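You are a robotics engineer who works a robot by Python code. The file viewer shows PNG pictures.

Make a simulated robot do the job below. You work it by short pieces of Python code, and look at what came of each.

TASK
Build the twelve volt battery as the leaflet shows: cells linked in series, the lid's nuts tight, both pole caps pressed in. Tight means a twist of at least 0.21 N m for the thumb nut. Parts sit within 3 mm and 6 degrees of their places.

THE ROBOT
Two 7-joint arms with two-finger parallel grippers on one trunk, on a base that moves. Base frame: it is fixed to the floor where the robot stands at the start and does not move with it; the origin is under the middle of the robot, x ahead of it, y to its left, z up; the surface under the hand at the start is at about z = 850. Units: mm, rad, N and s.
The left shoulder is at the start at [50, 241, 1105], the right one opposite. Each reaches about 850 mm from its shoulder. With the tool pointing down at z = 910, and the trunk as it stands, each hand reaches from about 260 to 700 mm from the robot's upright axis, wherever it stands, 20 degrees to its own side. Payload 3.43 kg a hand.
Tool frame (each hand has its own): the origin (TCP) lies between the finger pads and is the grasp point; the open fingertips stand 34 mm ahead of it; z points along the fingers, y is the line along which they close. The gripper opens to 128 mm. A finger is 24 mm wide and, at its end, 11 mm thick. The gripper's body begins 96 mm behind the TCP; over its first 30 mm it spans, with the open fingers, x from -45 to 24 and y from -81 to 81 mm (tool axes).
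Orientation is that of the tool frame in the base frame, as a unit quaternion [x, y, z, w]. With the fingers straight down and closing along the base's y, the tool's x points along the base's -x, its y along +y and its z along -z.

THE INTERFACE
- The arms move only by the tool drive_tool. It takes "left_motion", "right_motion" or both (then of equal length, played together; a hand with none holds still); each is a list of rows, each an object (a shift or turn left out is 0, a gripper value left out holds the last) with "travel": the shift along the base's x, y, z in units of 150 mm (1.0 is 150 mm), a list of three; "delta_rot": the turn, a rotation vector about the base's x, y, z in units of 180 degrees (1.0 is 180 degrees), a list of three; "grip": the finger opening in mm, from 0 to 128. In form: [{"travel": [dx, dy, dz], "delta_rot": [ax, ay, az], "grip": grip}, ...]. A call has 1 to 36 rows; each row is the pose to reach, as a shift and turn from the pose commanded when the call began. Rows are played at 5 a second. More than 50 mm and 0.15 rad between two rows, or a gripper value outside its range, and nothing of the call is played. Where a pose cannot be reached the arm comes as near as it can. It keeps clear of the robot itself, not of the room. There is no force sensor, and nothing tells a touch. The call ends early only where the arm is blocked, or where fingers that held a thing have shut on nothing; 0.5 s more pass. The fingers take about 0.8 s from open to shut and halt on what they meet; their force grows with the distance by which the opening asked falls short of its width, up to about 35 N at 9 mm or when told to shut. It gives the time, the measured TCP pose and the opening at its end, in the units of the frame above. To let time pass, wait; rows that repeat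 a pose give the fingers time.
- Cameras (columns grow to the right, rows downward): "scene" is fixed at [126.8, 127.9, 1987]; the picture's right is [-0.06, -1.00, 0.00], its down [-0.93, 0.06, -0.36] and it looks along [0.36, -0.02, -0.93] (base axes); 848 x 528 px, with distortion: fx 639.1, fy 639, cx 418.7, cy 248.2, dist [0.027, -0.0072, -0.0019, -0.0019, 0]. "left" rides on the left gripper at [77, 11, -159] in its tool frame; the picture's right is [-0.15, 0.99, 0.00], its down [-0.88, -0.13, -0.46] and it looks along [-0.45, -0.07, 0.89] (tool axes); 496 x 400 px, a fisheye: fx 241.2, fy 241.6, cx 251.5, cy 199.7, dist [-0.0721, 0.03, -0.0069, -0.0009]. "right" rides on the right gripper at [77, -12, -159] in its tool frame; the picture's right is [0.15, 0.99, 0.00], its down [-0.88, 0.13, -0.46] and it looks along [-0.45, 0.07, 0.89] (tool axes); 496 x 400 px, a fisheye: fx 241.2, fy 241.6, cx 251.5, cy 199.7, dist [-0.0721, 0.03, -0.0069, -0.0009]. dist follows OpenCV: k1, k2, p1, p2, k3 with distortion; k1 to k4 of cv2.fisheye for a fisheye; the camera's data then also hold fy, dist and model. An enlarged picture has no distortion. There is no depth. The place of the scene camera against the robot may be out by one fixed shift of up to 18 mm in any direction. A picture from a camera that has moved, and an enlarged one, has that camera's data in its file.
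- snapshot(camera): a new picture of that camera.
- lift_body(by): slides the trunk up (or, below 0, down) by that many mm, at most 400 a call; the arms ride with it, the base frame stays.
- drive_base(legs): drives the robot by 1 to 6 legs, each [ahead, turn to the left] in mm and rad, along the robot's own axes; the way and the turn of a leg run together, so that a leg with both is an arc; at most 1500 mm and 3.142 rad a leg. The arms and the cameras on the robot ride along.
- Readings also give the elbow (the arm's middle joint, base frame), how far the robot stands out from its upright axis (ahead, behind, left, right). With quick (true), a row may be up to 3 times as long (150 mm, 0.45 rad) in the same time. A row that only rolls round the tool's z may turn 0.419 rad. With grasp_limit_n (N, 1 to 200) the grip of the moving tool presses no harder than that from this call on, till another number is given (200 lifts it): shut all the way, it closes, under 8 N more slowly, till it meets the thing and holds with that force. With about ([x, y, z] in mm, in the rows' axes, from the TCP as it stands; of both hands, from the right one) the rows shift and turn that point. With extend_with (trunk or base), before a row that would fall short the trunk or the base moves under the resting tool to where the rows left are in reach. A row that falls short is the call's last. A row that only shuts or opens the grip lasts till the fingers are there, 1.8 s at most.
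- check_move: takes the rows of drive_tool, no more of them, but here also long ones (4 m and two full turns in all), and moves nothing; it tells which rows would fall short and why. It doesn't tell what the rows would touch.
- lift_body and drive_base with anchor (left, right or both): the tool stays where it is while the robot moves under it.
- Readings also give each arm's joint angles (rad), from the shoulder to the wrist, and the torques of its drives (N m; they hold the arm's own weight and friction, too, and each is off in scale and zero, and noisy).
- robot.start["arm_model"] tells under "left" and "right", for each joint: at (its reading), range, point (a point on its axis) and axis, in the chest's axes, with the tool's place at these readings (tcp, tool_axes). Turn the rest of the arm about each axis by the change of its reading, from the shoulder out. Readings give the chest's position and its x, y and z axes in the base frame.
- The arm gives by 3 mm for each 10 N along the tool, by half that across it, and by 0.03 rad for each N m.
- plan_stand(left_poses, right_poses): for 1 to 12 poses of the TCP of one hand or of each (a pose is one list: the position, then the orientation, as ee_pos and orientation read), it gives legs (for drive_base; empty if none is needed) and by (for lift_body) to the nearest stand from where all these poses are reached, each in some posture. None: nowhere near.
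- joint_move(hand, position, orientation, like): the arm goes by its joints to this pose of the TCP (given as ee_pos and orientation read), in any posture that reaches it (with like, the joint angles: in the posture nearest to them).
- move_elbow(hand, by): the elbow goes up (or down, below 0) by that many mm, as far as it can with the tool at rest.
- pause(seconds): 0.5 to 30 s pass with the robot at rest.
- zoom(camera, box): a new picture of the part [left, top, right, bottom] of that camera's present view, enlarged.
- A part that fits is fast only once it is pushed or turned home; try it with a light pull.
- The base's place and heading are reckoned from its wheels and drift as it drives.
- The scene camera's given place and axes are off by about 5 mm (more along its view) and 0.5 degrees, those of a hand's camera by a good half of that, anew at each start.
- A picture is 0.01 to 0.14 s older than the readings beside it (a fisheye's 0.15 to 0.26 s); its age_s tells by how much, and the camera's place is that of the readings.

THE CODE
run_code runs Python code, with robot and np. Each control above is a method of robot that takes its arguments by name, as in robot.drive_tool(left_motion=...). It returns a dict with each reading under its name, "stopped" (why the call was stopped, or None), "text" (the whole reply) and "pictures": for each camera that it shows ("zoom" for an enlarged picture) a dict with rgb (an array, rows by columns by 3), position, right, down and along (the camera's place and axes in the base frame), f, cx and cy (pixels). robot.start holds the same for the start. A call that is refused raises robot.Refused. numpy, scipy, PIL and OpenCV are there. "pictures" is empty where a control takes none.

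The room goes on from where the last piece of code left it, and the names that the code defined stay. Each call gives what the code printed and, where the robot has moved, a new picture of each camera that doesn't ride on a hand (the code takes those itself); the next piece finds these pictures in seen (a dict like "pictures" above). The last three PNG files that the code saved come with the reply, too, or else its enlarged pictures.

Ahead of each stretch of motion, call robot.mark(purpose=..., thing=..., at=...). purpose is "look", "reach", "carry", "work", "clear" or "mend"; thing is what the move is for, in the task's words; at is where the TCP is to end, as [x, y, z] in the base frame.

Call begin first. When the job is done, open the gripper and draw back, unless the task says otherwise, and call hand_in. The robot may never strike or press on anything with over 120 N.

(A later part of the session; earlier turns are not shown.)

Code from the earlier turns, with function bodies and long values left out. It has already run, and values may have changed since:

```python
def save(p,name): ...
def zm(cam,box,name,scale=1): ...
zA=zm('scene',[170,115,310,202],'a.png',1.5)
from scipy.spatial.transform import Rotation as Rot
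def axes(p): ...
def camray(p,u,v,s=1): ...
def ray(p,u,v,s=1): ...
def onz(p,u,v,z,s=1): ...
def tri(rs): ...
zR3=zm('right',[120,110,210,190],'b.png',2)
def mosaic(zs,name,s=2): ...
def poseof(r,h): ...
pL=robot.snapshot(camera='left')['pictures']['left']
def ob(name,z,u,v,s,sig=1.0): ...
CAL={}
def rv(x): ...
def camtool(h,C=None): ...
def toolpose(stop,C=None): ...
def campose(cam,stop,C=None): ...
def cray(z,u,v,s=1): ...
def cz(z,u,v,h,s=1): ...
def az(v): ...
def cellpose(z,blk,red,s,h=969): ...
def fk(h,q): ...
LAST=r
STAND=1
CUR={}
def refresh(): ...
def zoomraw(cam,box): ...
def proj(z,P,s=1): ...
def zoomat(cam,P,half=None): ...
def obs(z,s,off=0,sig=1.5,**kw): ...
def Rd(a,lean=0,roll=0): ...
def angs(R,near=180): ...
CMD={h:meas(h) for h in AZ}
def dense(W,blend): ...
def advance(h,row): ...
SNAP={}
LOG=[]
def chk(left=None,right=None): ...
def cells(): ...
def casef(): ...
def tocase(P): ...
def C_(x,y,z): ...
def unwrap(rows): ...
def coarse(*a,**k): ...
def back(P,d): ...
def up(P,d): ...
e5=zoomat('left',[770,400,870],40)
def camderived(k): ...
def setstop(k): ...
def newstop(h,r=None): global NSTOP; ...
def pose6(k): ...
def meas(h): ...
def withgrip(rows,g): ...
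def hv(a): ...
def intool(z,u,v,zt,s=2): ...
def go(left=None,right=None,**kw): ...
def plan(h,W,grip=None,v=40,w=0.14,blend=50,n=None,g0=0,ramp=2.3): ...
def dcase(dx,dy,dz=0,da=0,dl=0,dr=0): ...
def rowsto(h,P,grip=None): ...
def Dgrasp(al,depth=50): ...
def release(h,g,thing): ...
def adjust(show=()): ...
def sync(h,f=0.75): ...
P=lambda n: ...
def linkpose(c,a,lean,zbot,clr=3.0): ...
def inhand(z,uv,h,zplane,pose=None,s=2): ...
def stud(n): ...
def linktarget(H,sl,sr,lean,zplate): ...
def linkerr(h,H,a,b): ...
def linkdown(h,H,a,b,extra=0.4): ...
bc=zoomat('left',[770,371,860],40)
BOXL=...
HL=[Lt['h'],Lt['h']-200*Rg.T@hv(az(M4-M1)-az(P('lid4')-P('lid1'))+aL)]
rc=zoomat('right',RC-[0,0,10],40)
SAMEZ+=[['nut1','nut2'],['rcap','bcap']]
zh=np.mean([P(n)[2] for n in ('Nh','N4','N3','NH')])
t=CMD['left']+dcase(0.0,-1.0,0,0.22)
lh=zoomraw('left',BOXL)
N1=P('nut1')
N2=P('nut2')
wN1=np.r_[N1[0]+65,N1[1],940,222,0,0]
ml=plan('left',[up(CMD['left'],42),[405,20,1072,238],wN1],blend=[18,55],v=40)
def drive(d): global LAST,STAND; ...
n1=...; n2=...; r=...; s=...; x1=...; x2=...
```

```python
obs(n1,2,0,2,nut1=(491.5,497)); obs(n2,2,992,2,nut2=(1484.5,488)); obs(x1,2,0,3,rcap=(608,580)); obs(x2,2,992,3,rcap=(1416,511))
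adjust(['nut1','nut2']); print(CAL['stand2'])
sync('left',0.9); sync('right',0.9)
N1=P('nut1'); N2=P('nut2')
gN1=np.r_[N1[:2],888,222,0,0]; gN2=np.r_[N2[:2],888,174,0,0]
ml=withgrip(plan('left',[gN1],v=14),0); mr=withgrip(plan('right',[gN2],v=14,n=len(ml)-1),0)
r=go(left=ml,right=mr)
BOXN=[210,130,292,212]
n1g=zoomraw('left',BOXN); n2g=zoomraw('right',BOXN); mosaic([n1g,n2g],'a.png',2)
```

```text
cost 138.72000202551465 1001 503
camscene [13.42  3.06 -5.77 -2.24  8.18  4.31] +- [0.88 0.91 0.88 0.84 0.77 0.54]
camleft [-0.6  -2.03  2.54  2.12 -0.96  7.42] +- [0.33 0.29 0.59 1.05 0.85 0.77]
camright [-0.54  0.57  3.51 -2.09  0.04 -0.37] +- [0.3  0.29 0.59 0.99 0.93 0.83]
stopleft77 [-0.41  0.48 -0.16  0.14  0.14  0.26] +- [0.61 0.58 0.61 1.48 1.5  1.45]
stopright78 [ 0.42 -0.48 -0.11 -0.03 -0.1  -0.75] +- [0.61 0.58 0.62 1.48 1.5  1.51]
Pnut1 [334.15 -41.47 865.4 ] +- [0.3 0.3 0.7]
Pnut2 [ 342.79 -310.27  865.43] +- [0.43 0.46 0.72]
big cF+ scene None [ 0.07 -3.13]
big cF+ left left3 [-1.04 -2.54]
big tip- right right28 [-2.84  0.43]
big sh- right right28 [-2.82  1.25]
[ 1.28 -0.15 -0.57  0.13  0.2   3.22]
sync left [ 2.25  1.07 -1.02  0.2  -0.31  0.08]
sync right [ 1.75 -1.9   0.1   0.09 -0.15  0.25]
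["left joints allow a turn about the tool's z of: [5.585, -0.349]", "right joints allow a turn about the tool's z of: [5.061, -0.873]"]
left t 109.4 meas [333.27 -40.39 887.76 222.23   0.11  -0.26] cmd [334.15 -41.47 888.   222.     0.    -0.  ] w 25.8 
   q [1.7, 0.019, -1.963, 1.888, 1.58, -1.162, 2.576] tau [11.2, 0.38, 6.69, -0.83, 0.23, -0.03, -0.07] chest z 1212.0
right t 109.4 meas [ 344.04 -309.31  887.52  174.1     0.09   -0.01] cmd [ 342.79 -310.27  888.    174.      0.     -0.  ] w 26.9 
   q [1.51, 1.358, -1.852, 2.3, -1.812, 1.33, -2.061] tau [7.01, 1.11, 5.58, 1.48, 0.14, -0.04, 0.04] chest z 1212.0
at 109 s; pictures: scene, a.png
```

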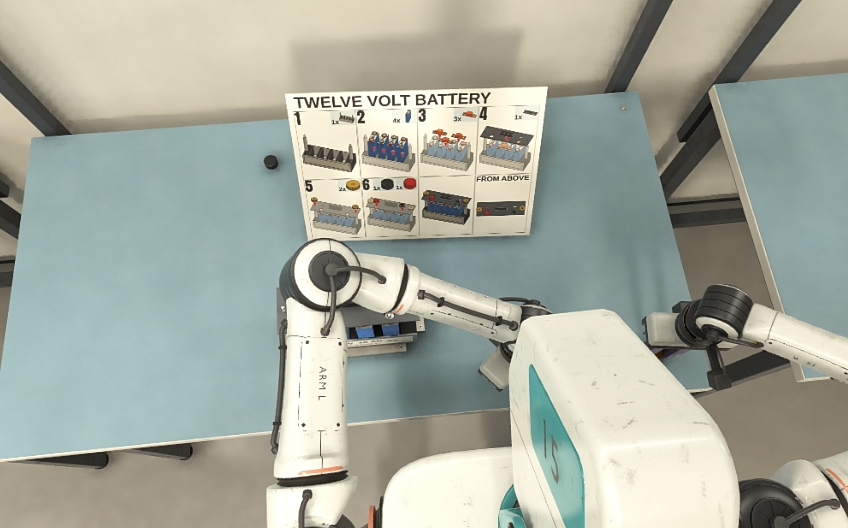

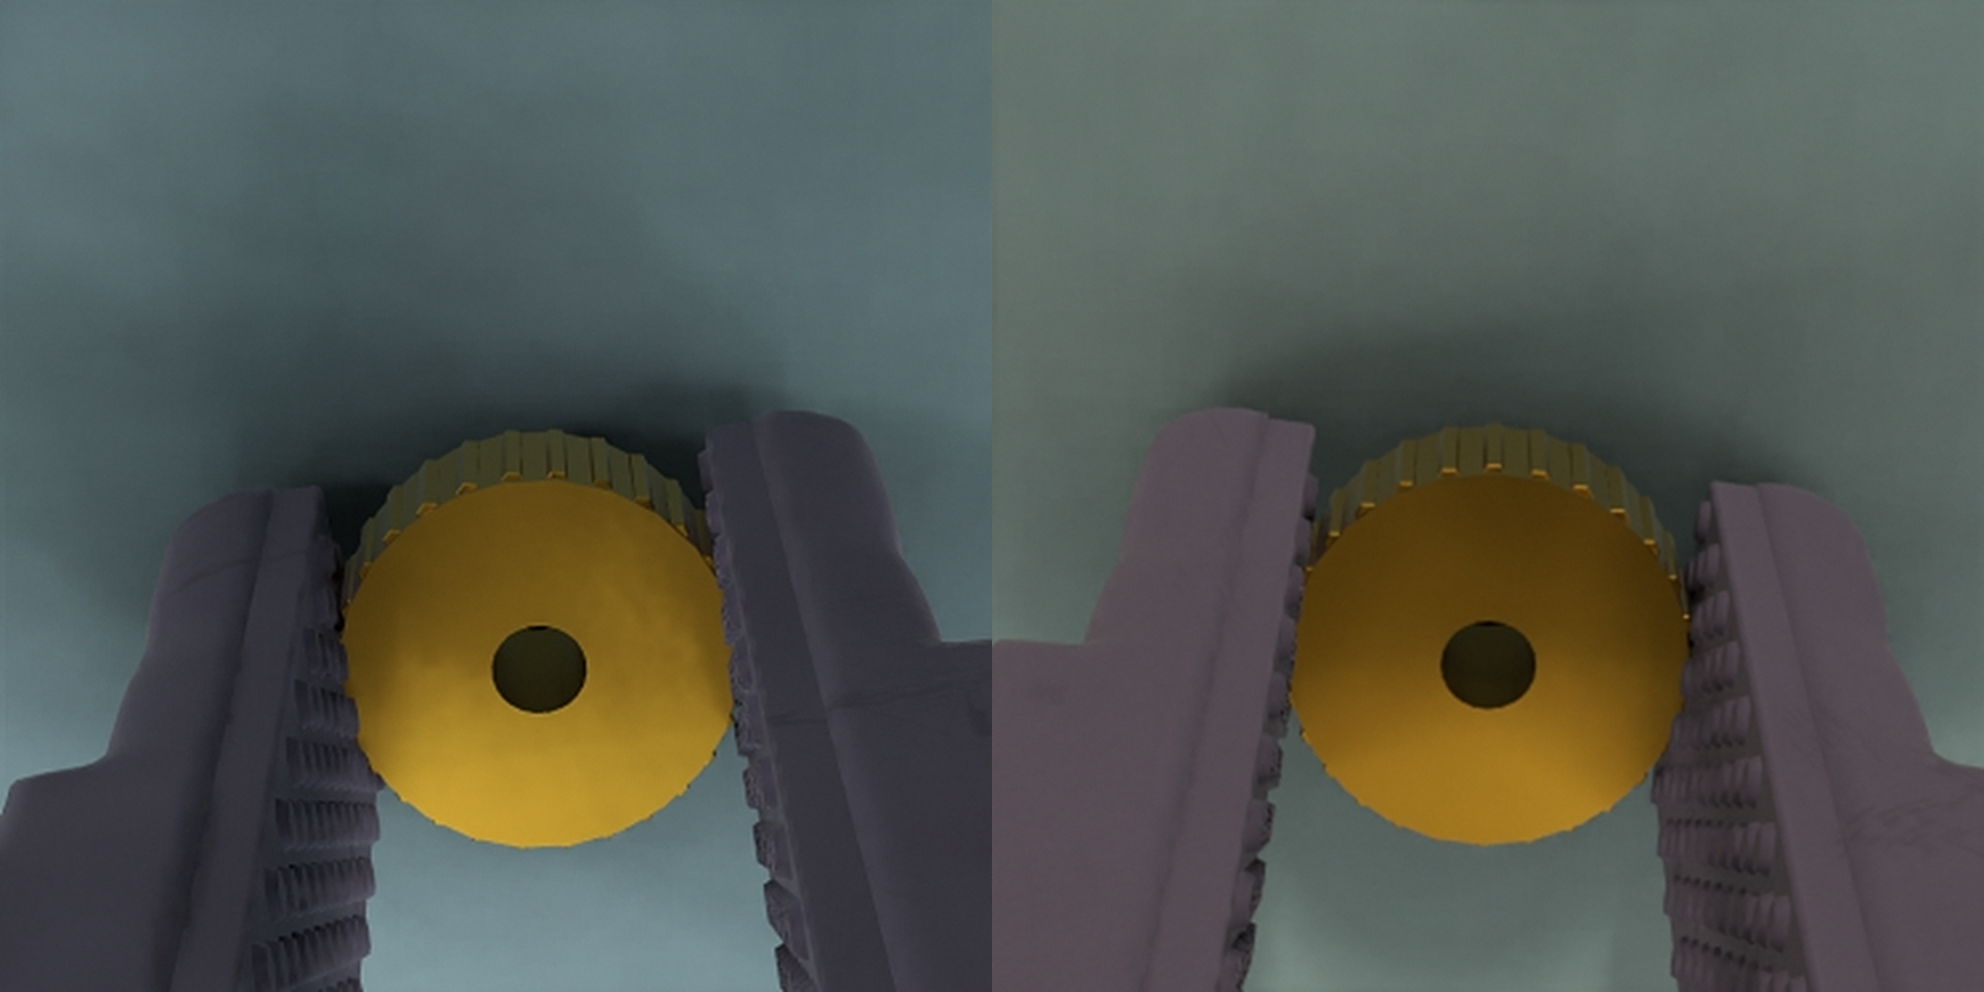

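```python
NT={'left':intool(n1g,539,669,888-865.4),'right':intool(n2g,1488.5-992,664.5,888-865.4)}; print(NT)
ZLID=P('sh+')[2]+4
def nutpose(h,post,a,zbot):
    R=Rd(a); return np.r_[np.r_[P(post)[:2],zbot+15.4]-R@NT[h],a,0,0]
hN1=nutpose('left','tip+',298,1016.5); print(hN1)
ml=plan('left',[[345,-25,1082,228],up(hN1,30),hN1],blend=[75,22],v=36,ramp=3.5)
mr=plan('right',[[375,-290,1020,178],[425,-45,1095,200]],blend=90,v=30,ramp=3.5,n=len(ml))
chk(left=ml,right=mr)
for x in ml: print(np.round(np.r_[CMD['left'][:3]+150*np.array(x['travel']),CMD['left'][3]+180*x['delta_rot'][2]]),end=' ')
robot.mark(purpose='carry',thing='thumb nut to the + post',at=hN1[:3].tolist())
r=go(left=ml,right=mr)
n1h=zoomraw('left',BOXN); n1w=zoomat('left',C_(0,70,1000),80); mosaic([n1h,n1w],'a.png',2)
s=zoomraw('scene',[272,270,424,364]); mosaic([s],'b.png',2)
v1=zoomat('right',P('tip+'),16); v2=zoomat('right',C_(0,-85,1000),45); mosaic([v1,v2],'c.png',2)
```

```text
{'left': array([-0.38,  0.07, 22.6 ]), 'right': array([-0.29, -0.07, 22.6 ])}
[ 425.03  317.48 1054.5   298.      0.      0.  ]
18 every row is in reach
[335. -41. 898. 222.] [336. -39. 918. 223.] [338. -36. 948. 224.] [339. -33. 983. 225.] [ 342.  -30. 1018.  226.] [ 345.  -18. 1051.  229.] [ 352.    7. 1074.  234.] [ 360.   40. 1082.  241.] [ 368.   74. 1083.  248.] [ 376.  108. 1083.  255.] [ 384.  143. 1083.  262.] [ 392.  177. 1083.  269.] [ 400.  211. 1084.  276.] [ 408.  245. 1084.  283.] [ 416.  280. 1084.  290.] [ 423.  309. 1082.  296.] [ 425.  317. 1065.  298.] [ 425.  317. 1054.  298.] ["left joints allow a turn about the tool's z of: [5.76, -0.175]", "right joints allow a turn about the tool's z of: [5.76, -0.873]"]
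left t 113.4 meas [ 424.3   318.7  1053.15  297.69   -0.03   -0.29] cmd [ 425.03  317.48 1054.5   298.      0.     -0.  ] w 25.8 
   q [2.089, 1.175, -1.918, 2.007, 1.806, -1.611, 2.854] tau [8.83, -3.98, 7.5, -2.22, 0.25, 0.04, -0.1] chest z 1211.9
right t 113.4 meas [ 424.43  -43.18 1094.17  199.94   -0.29    0.13] cmd [ 425.  -45. 1095.  200.    0.   -0.] w 26.9 
   q [1.874, 0.379, -1.534, 1.792, -1.267, 1.651, -2.056] tau [13.34, 0.97, 6.99, -1.58, 0.15, 0.03, 0.03] chest z 1211.9
at 113 s; pictures: scene, a.png, b.png, c.png
```

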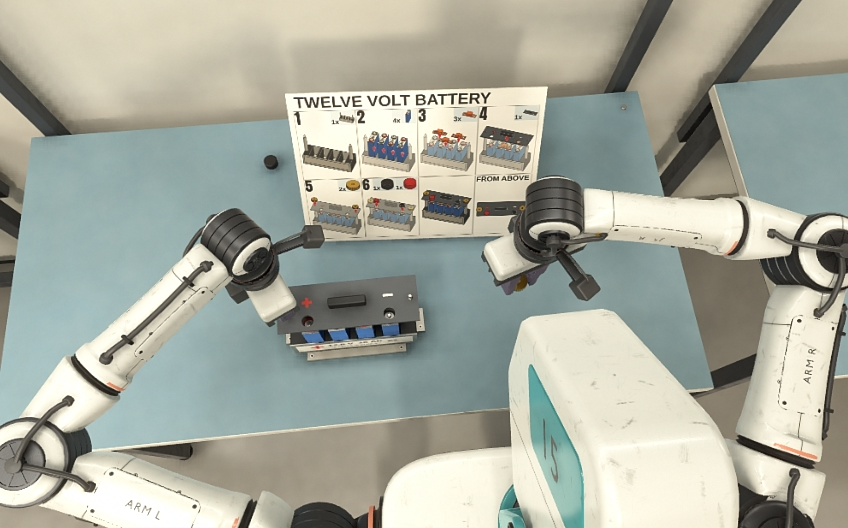

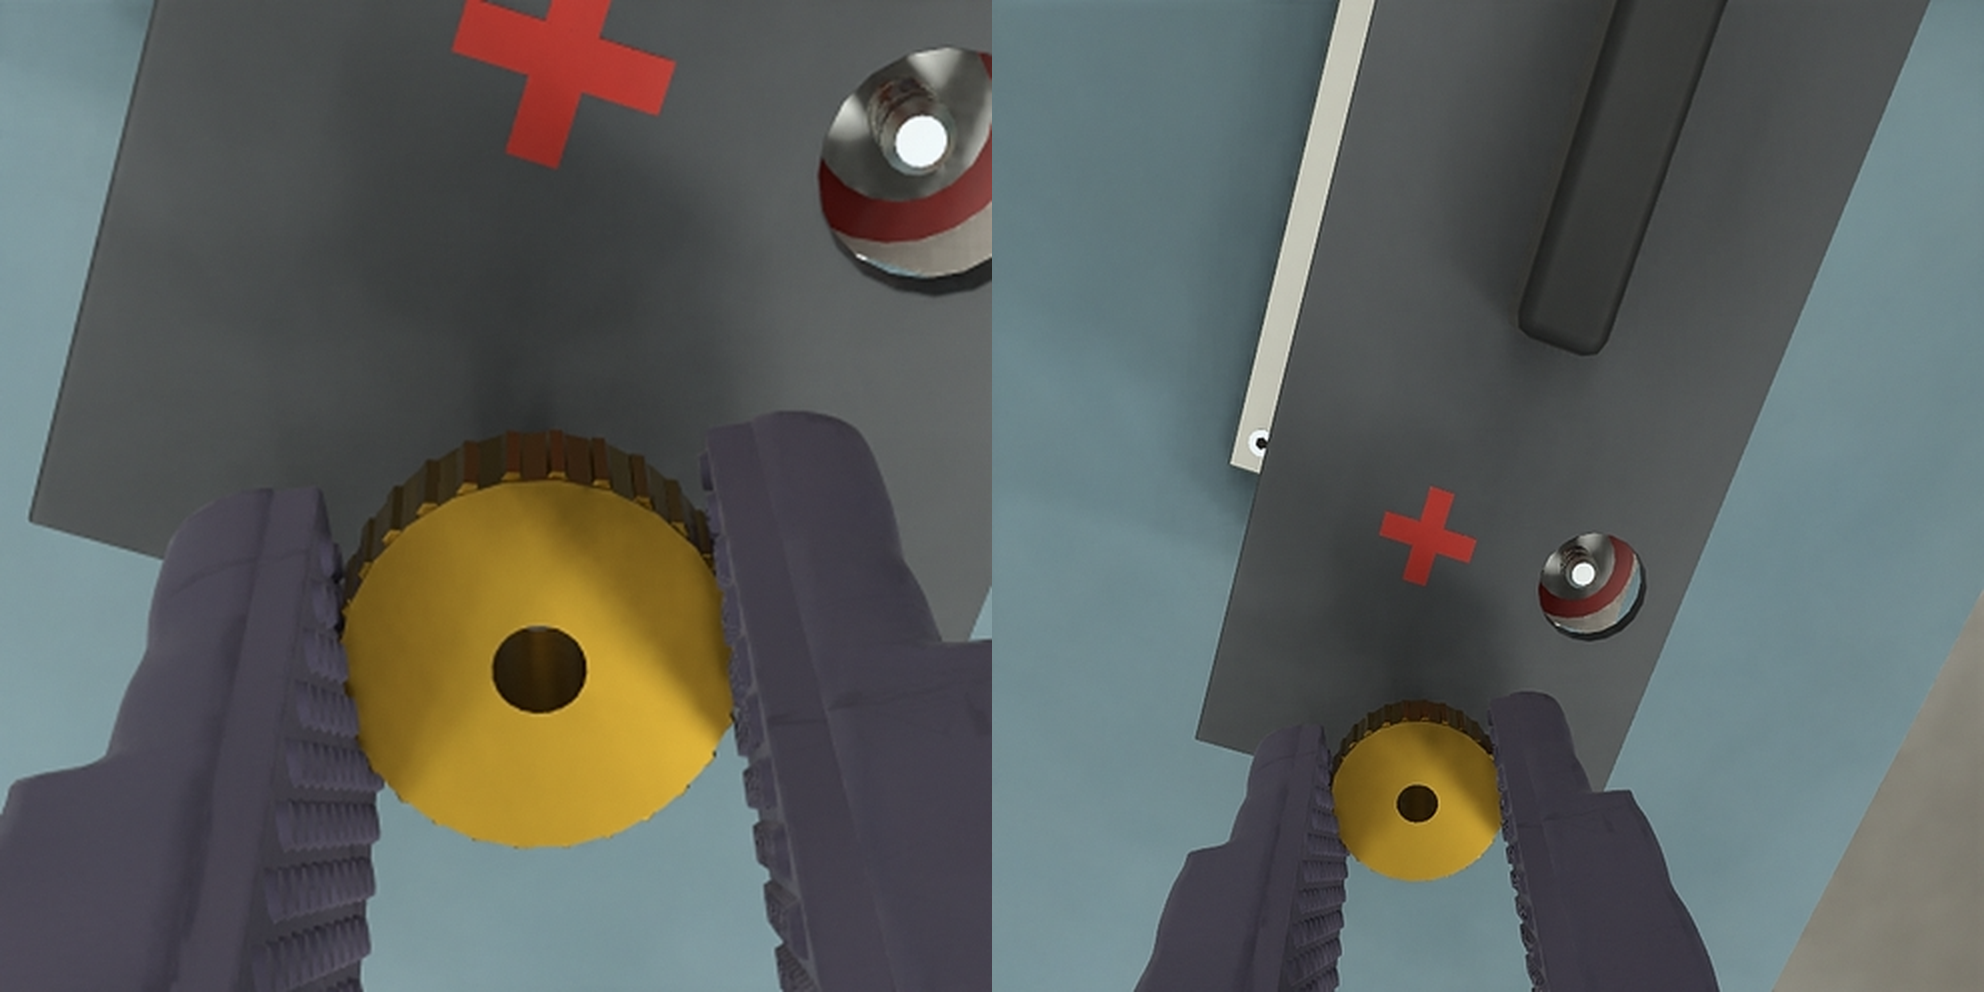

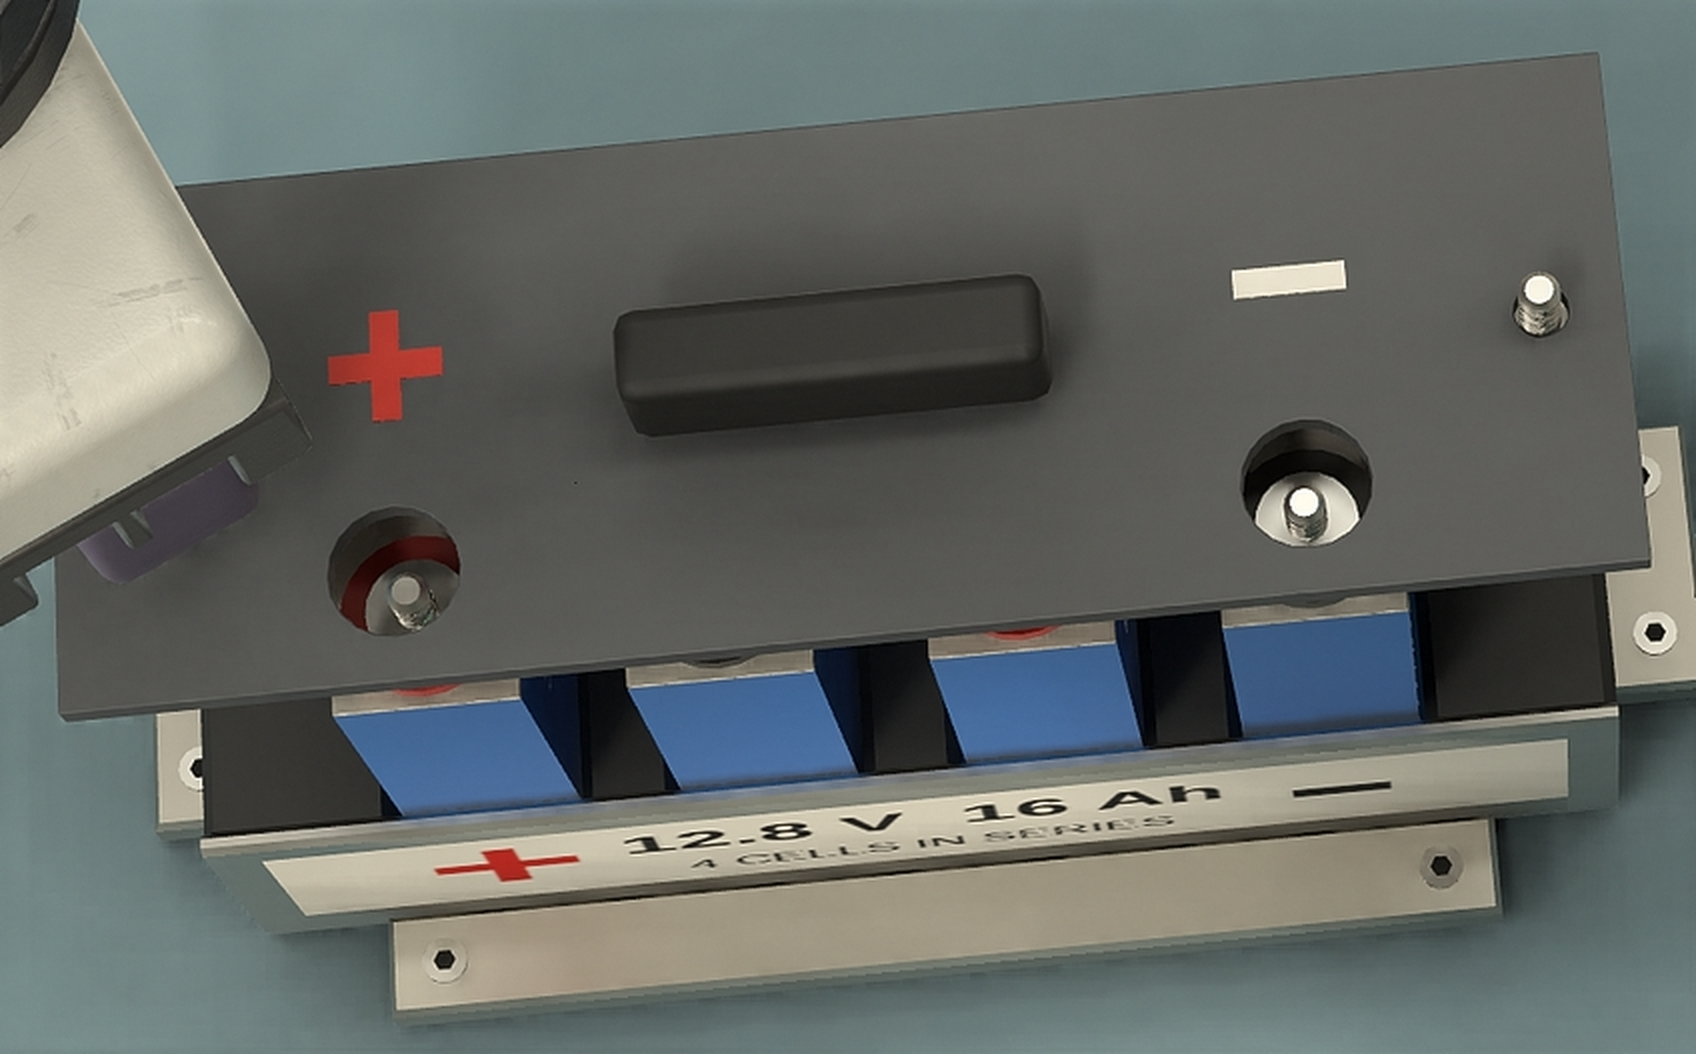

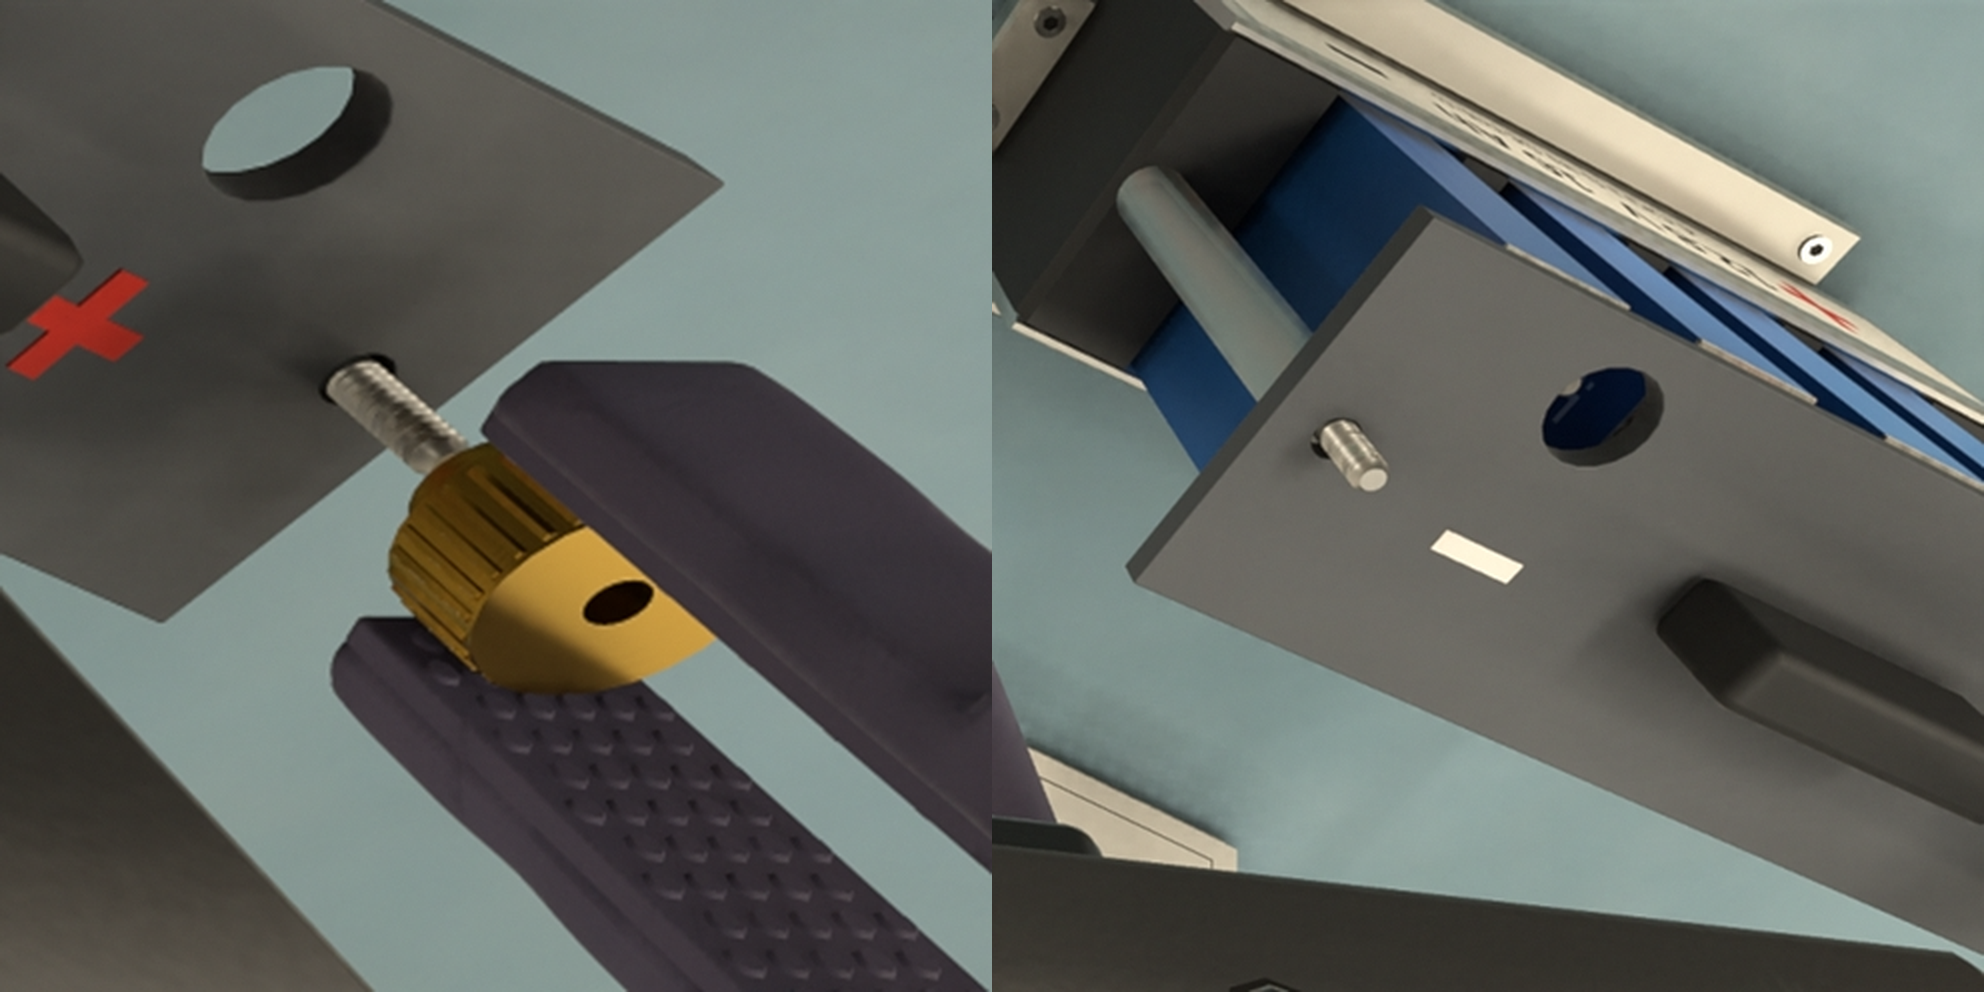

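```python
sLid=s
obs(s,2,Qp=(385.5,366),QH_p=(394.5,571),QH_m=(1306.5,483.5),QF_p=(59,713),QF_m=(1650,560),QB_m=(1598,53),Qm=(1289,279.5))
obs(n1w,2,992,1.5,Qp=(1428,537),QH_p=(1592.5,586.5),c1f=(1583,573.5),QB_p=(1196,739))
obs(n1h,2,0,2,nutA=(539,669))
obs(v1,2,0,3,Qp=(78,324),QH_p=(297,133),QF_p=(724,184),QB_p=(162,622),nutA=(618.5,602.5))
obs(v2,2,992,2,tip_m=(1373,479),Qm=(1477,556.5),QH_m=(1602.5,416.5),QF_m=(1435,219),QB_m=(1137,584),scr_p=(1816,249),s3=(1050,22))
SAMEZ.append(['QH+','QH-','QF+','QF-','QB+','QB-'])
adjust(['nutA','tip+','Qp','QH+','QH-','QB+','sh+'])
p,R=toolpose(CUR['left']); print(p+R@NT['left'],meas('left'),CMD['left'],R.T@(P('nutA')-p))
```

```text
cost 145.2987308661386 1067 542
camscene [13.43  3.24 -5.5  -2.31  8.31  4.38] +- [0.86 0.89 0.86 0.81 0.76 0.54]
camleft [-0.58 -1.92  2.5   2.17 -1.01  7.42] +- [0.32 0.28 0.59 1.04 0.84 0.76]
camright [-0.57  0.63  3.47 -1.78  0.01  0.02] +- [0.29 0.27 0.58 0.95 0.87 0.79]
stopleft81 [-0.5  -0.51  0.16 -0.16 -0.03  0.  ] +- [0.58 0.53 0.65 1.5  1.48 1.46]
stopright82 [-0.24 -0.67 -0.45 -0.    1.15 -1.77] +- [0.48 0.53 0.6  1.19 1.39 1.39]
PQB+ [461.78 330.41 999.81] +- [0.4  0.47 0.68]
PQH+ [403.62 281.39 999.79] +- [0.29 0.29 0.67]
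PQH- [407.33 152.61 999.78] +- [0.29 0.3  0.68]
PQp [ 433.54  282.38 1000.21] +- [0.3  0.31 0.74]
PnutA [ 424.06  316.8  1031.82] +- [0.33 0.47 0.78]
Psh+ [424.85 317.9  994.76] +- [0.24 0.24 0.57]
Ptip+ [ 424.82  317.88 1011.99] +- [0.23 0.24 0.56]
big cF+ scene None [ 0.05 -3.15]
big cF+ left left3 [-1.   -2.58]
big tip- right right28 [-2.93  0.41]
big sh- right right28 [-2.92  1.23]
[ 424.01  317.25 1030.77] [ 424.36  316.99 1053.36  297.56   -0.05   -0.3 ] [ 425.03  317.48 1054.5   298.      0.     -0.  ] [ 0.04  0.24 21.55]
at 113 s; pictures: none, as the robot has not moved
```

```python
CMD['left']=np.r_[424.4,316.65,1053.9,297.7,-0.03,-0.25]
t=CMD['left']+[0.77,0.95,0,0,0,0.25]
r=go(left=rowsto('left',[up(t,-x) for x in (0.8,2,3.5,5,6.5,7.5)]))
def nutview(h,post):
    o='right' if h=='left' else 'left'
    a=zoomraw(h,BOXN); b=zoomraw(o,VB[h]); mosaic([a,b],'a.png',2); return a,b
zz=dict(pL); zz['cam']='right'; zz['stop']=v1['stop']; u,v=proj(zz,P('tip+')); VB={'left':[round(u-16),round(v-16),round(u+16),round(v+16)]}
a,b=nutview('left','tip+'); print(v1['cx'],v1['cy'],v1['f'],b['cx'],b['cy'],b['f'])
```

```text
["left joints allow a turn about the tool's z of: [5.76, -0.175]"]
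left t 114.8 meas [ 424.46  317.68 1047.18  298.08    0.27    0.11] cmd [ 425.17  317.6  1046.4   297.7    -0.03   -0.  ] w 25.8 
   q [2.079, 1.185, -1.923, 2.018, 1.787, -1.593, 2.862] tau [8.55, -4.52, 7.25, -1.9, 0.0, -0.03, -0.07] chest z 1211.8
-1233.0 -280.7 1481.5 -1233.0 -280.7 1481.5
at 115 s; pictures: scene, a.png
```

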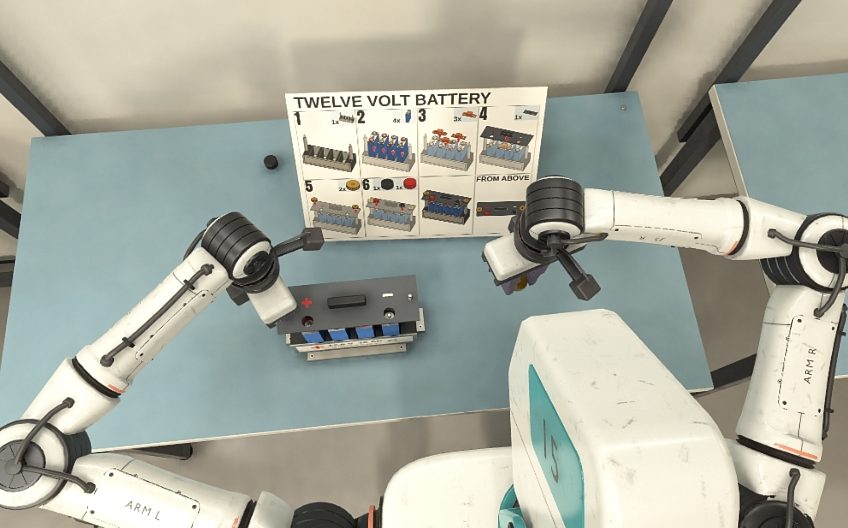

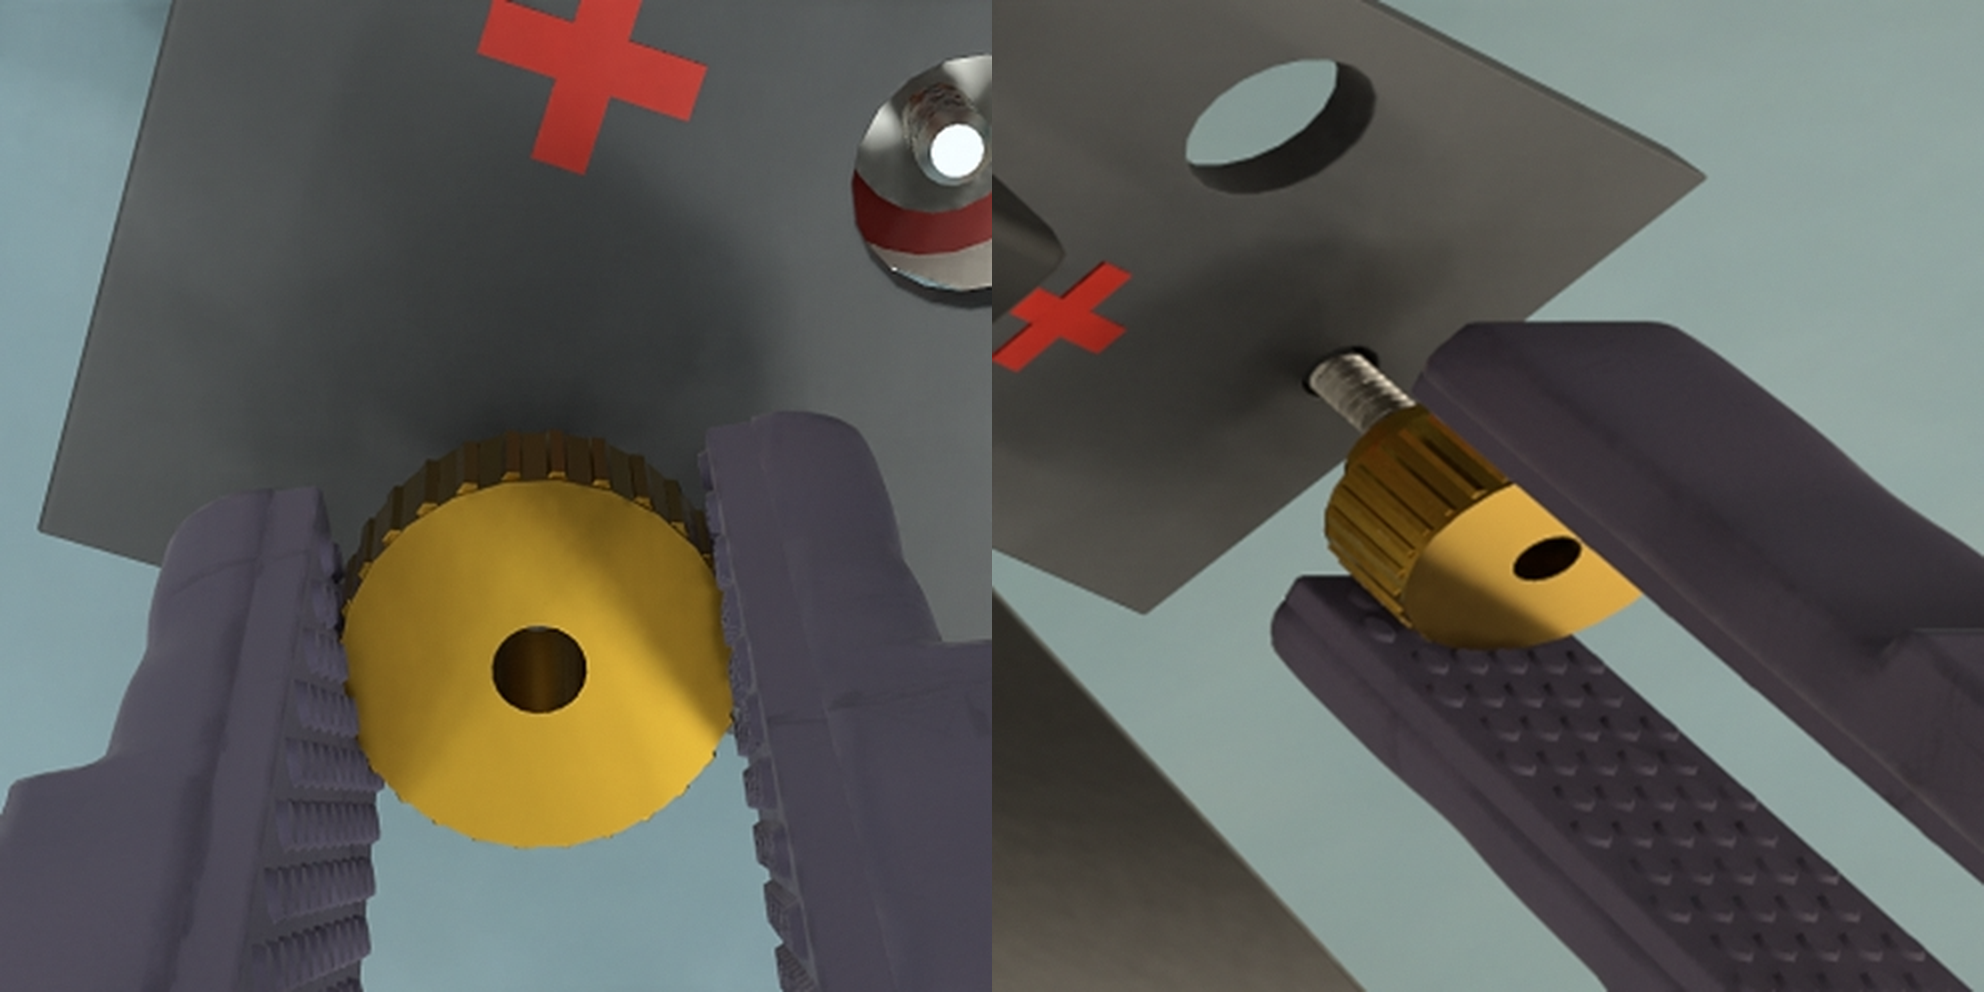

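```python
def nutz(b,uv,ref,refname,post):
    off=proj(b,P(refname),2)-np.array(ref); o,d=cray(b,uv[0]+off[0],uv[1]+off[1],2); c=P(post)
    t=((c-o)[:2]@d[:2])/(d[:2]@d[:2]); X=o+t*d; return X[2],X[:2]-c[:2]
print(nutz(v1,(618.5,602.5),(724,184),'QF+','tip+'),nutz(b,(1547-992,558),(1706-992,177),'QF+','tip+'))
def jac(h,q):
    p0,R0_,_=fk(h,q); J=np.zeros((6,7))
    for i in range(7):
        q2=np.array(q,float); q2[i]+=1e-5; p,R,_=fk(h,q2); J[:3,i]=(p-p0)/1e-5/1000; J[3:,i]=Rot.from_matrix(R@np.linalg.inv(R0_)).as_rotvec()/1e-5
    return J
def force(h,ref,r=None):
    r=r or LAST; J=jac(h,r[h+'_joint angles']); dt=np.array(r[h+'_joint torques'])-np.array(ref); w=1/np.array([.4,.4,.25,.25,.09,.07,.05])
    return -np.linalg.lstsq(J[:3].T*w[:,None],dt*w,rcond=None)[0], dt[6]
TAU0={'left':np.mean([l['left_joint torques'] for l in LOG[-2:]],0)}
t=CMD['left'].copy()
r=go(left=rowsto('left',[up(t,-x) for x in (1.5,3,4.5,5.5)])); print(force('left',TAU0['left']))
a,b=nutview('left','tip+')
print('j7 left history',[l['left_joint torques'][6] for l in LOG]); print('j7 right',[l['right_joint torques'][6] for l in LOG])
```

```text
(np.float64(1031.2566561356793), array([-0.63,  0.11])) (np.float64(1026.017614749895), array([ 0.09, -0.01]))
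["left joints allow a turn about the tool's z of: [5.76, -0.175]"]
left t 115.7 meas [ 423.96  317.97 1043.16  297.92   -0.1     0.26] cmd [ 425.17  317.6  1040.9   297.7    -0.03   -0.  ] w 25.7 
   q [2.068, 1.183, -1.929, 2.023, 1.775, -1.587, 2.868] tau [8.47, -4.03, 7.19, -1.92, -0.19, 0.04, -0.08] chest z 1211.9
(array([-0.89, -0.65,  1.15]), np.float64(0.0050000000000000044))
j7 left history [-0.02, -0.07, -0.1, -0.08, -0.07, -0.09, -0.12, -0.07, -0.08, -0.07, -0.11, -0.08, -0.09, -0.07, -0.07, -0.02, -0.06, -0.03, -0.08, -0.03, -0.11, -0.03, -0.03, -0.07, -0.05, -0.11, -0.08, -0.16, -0.06, -0.04, -0.08, -0.2, -0.05, -0.13, -0.02, -0.06, -0.03, -0.07, -0.1, -0.07, -0.08]
j7 right [0.08, 0.04, 0.05, 0.08, 0.04, 0.07, -0.01, 0.01, 0.06, 0.0, 0.06, 0.0, 0.06, 0.02, 0.0, 0.06, 0.09, -0.03, -0.02, -0.11, 0.06, 0.0, 0.04, 0.04, 0.05, 0.03, 0.04, 0.01, 0.08, 0.05, -0.08, 0.04, 0.02, 0.03, 0.02, 0.0, 0.03, 0.04, 0.03, 0.01, 0.03]
at 116 s; pictures: scene, a.png
```

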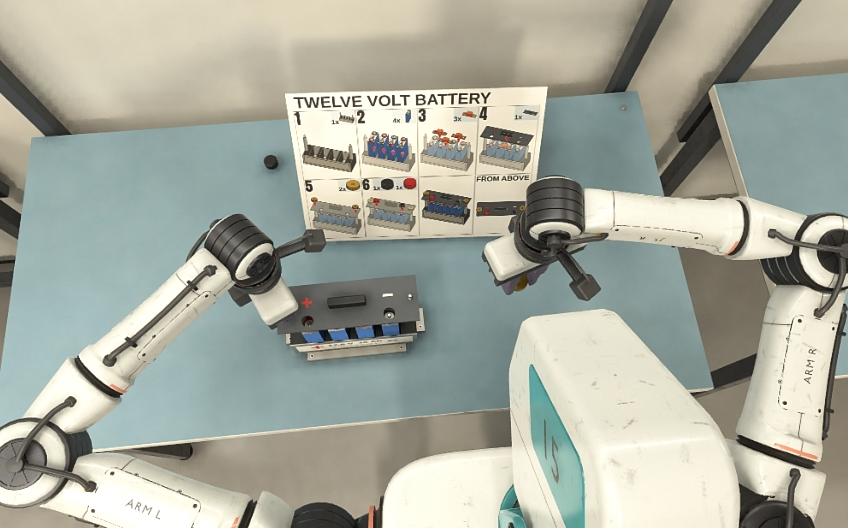

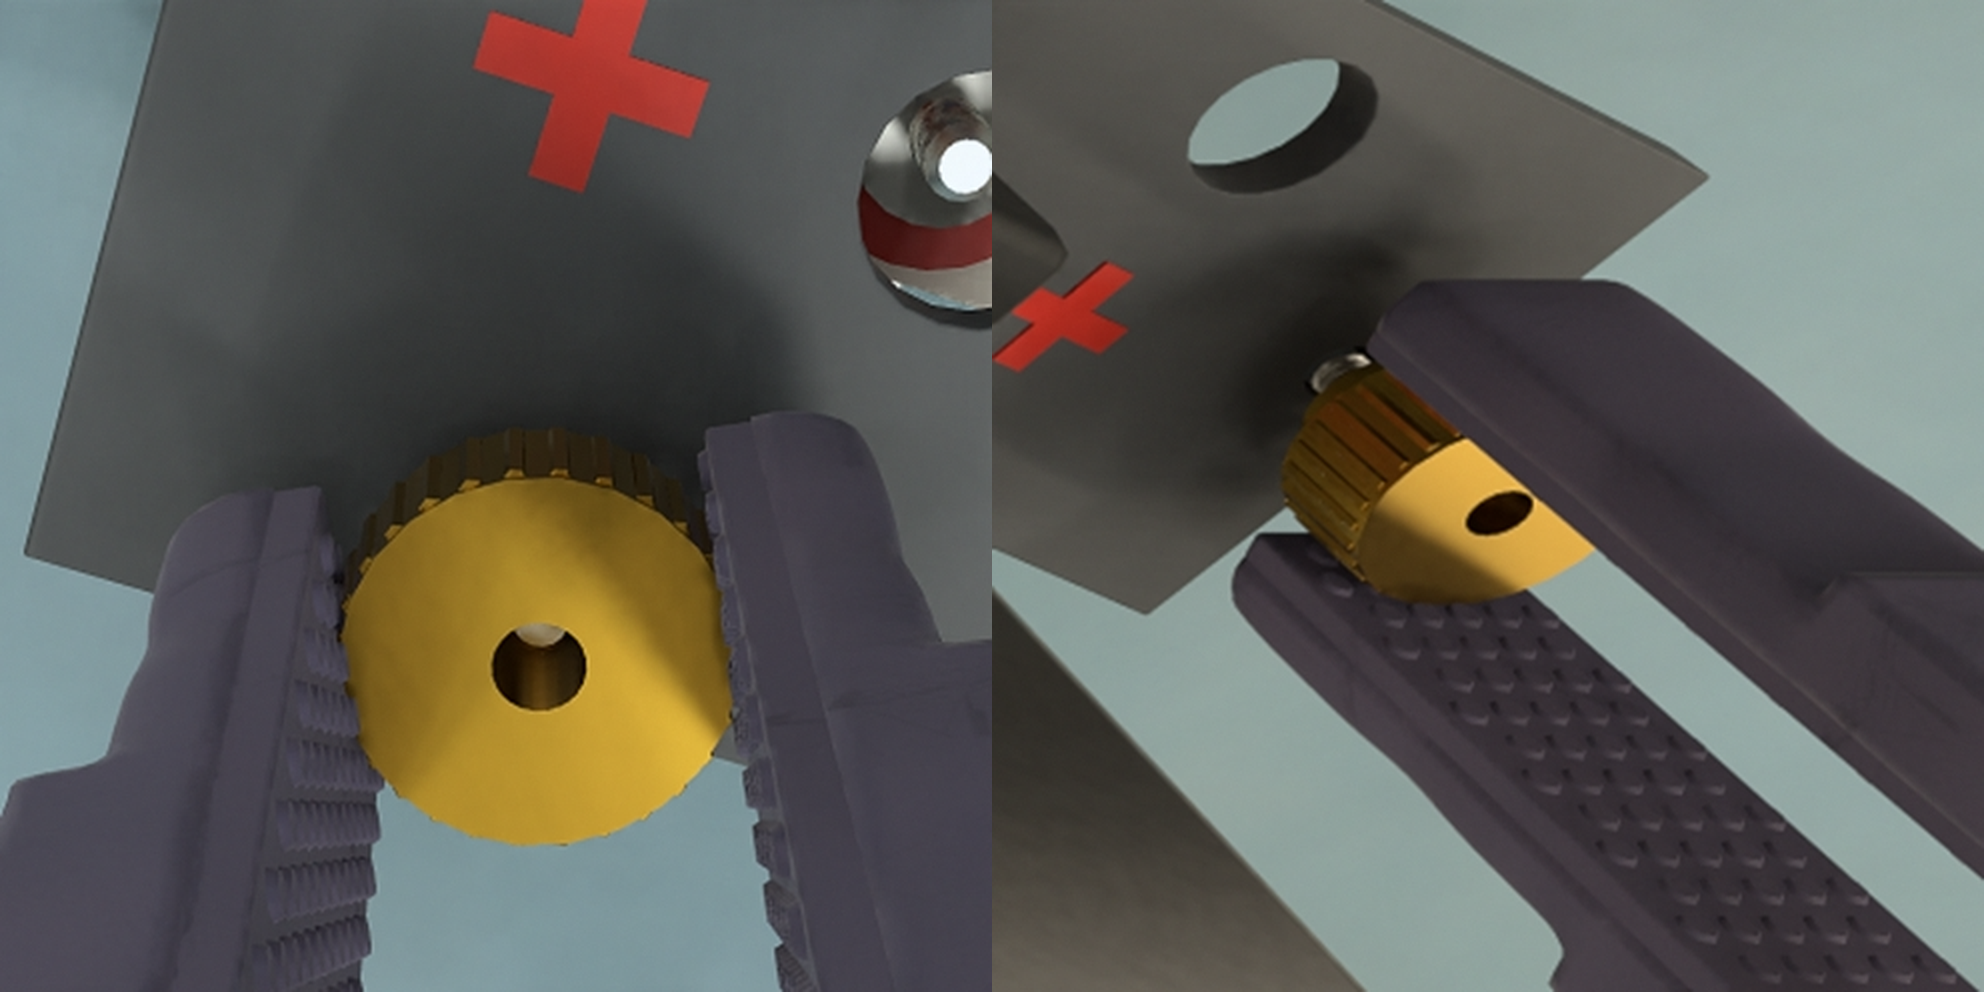

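```python
print(nutz(b,(1499-992,513),(1709-992,177),'QF+','tip+'))
t=CMD['left'].copy()
r=go(left=rowsto('left',[up(t,-x) for x in (1.2,2.4,3.2)])); print(force('left',TAU0['left']))
a,b=nutview('left','tip+')
```

```text
(np.float64(1019.9711230489035), array([ 0.11, -0.02]))
["left joints allow a turn about the tool's z of: [5.76, -0.175]"]
left t 116.4 meas [ 423.87  317.94 1043.09  298.01   -0.05    0.27] cmd [ 425.17  317.6  1037.7   297.7    -0.03   -0.  ] w 25.6 
   q [2.065, 1.183, -1.927, 2.025, 1.773, -1.585, 2.869] tau [6.87, -4.47, 5.37, -1.87, 0.16, 0.13, -0.1] chest z 1212.0
(array([-0.38,  0.39,  6.49]), np.float64(-0.015))
at 116 s; pictures: scene, a.png
```

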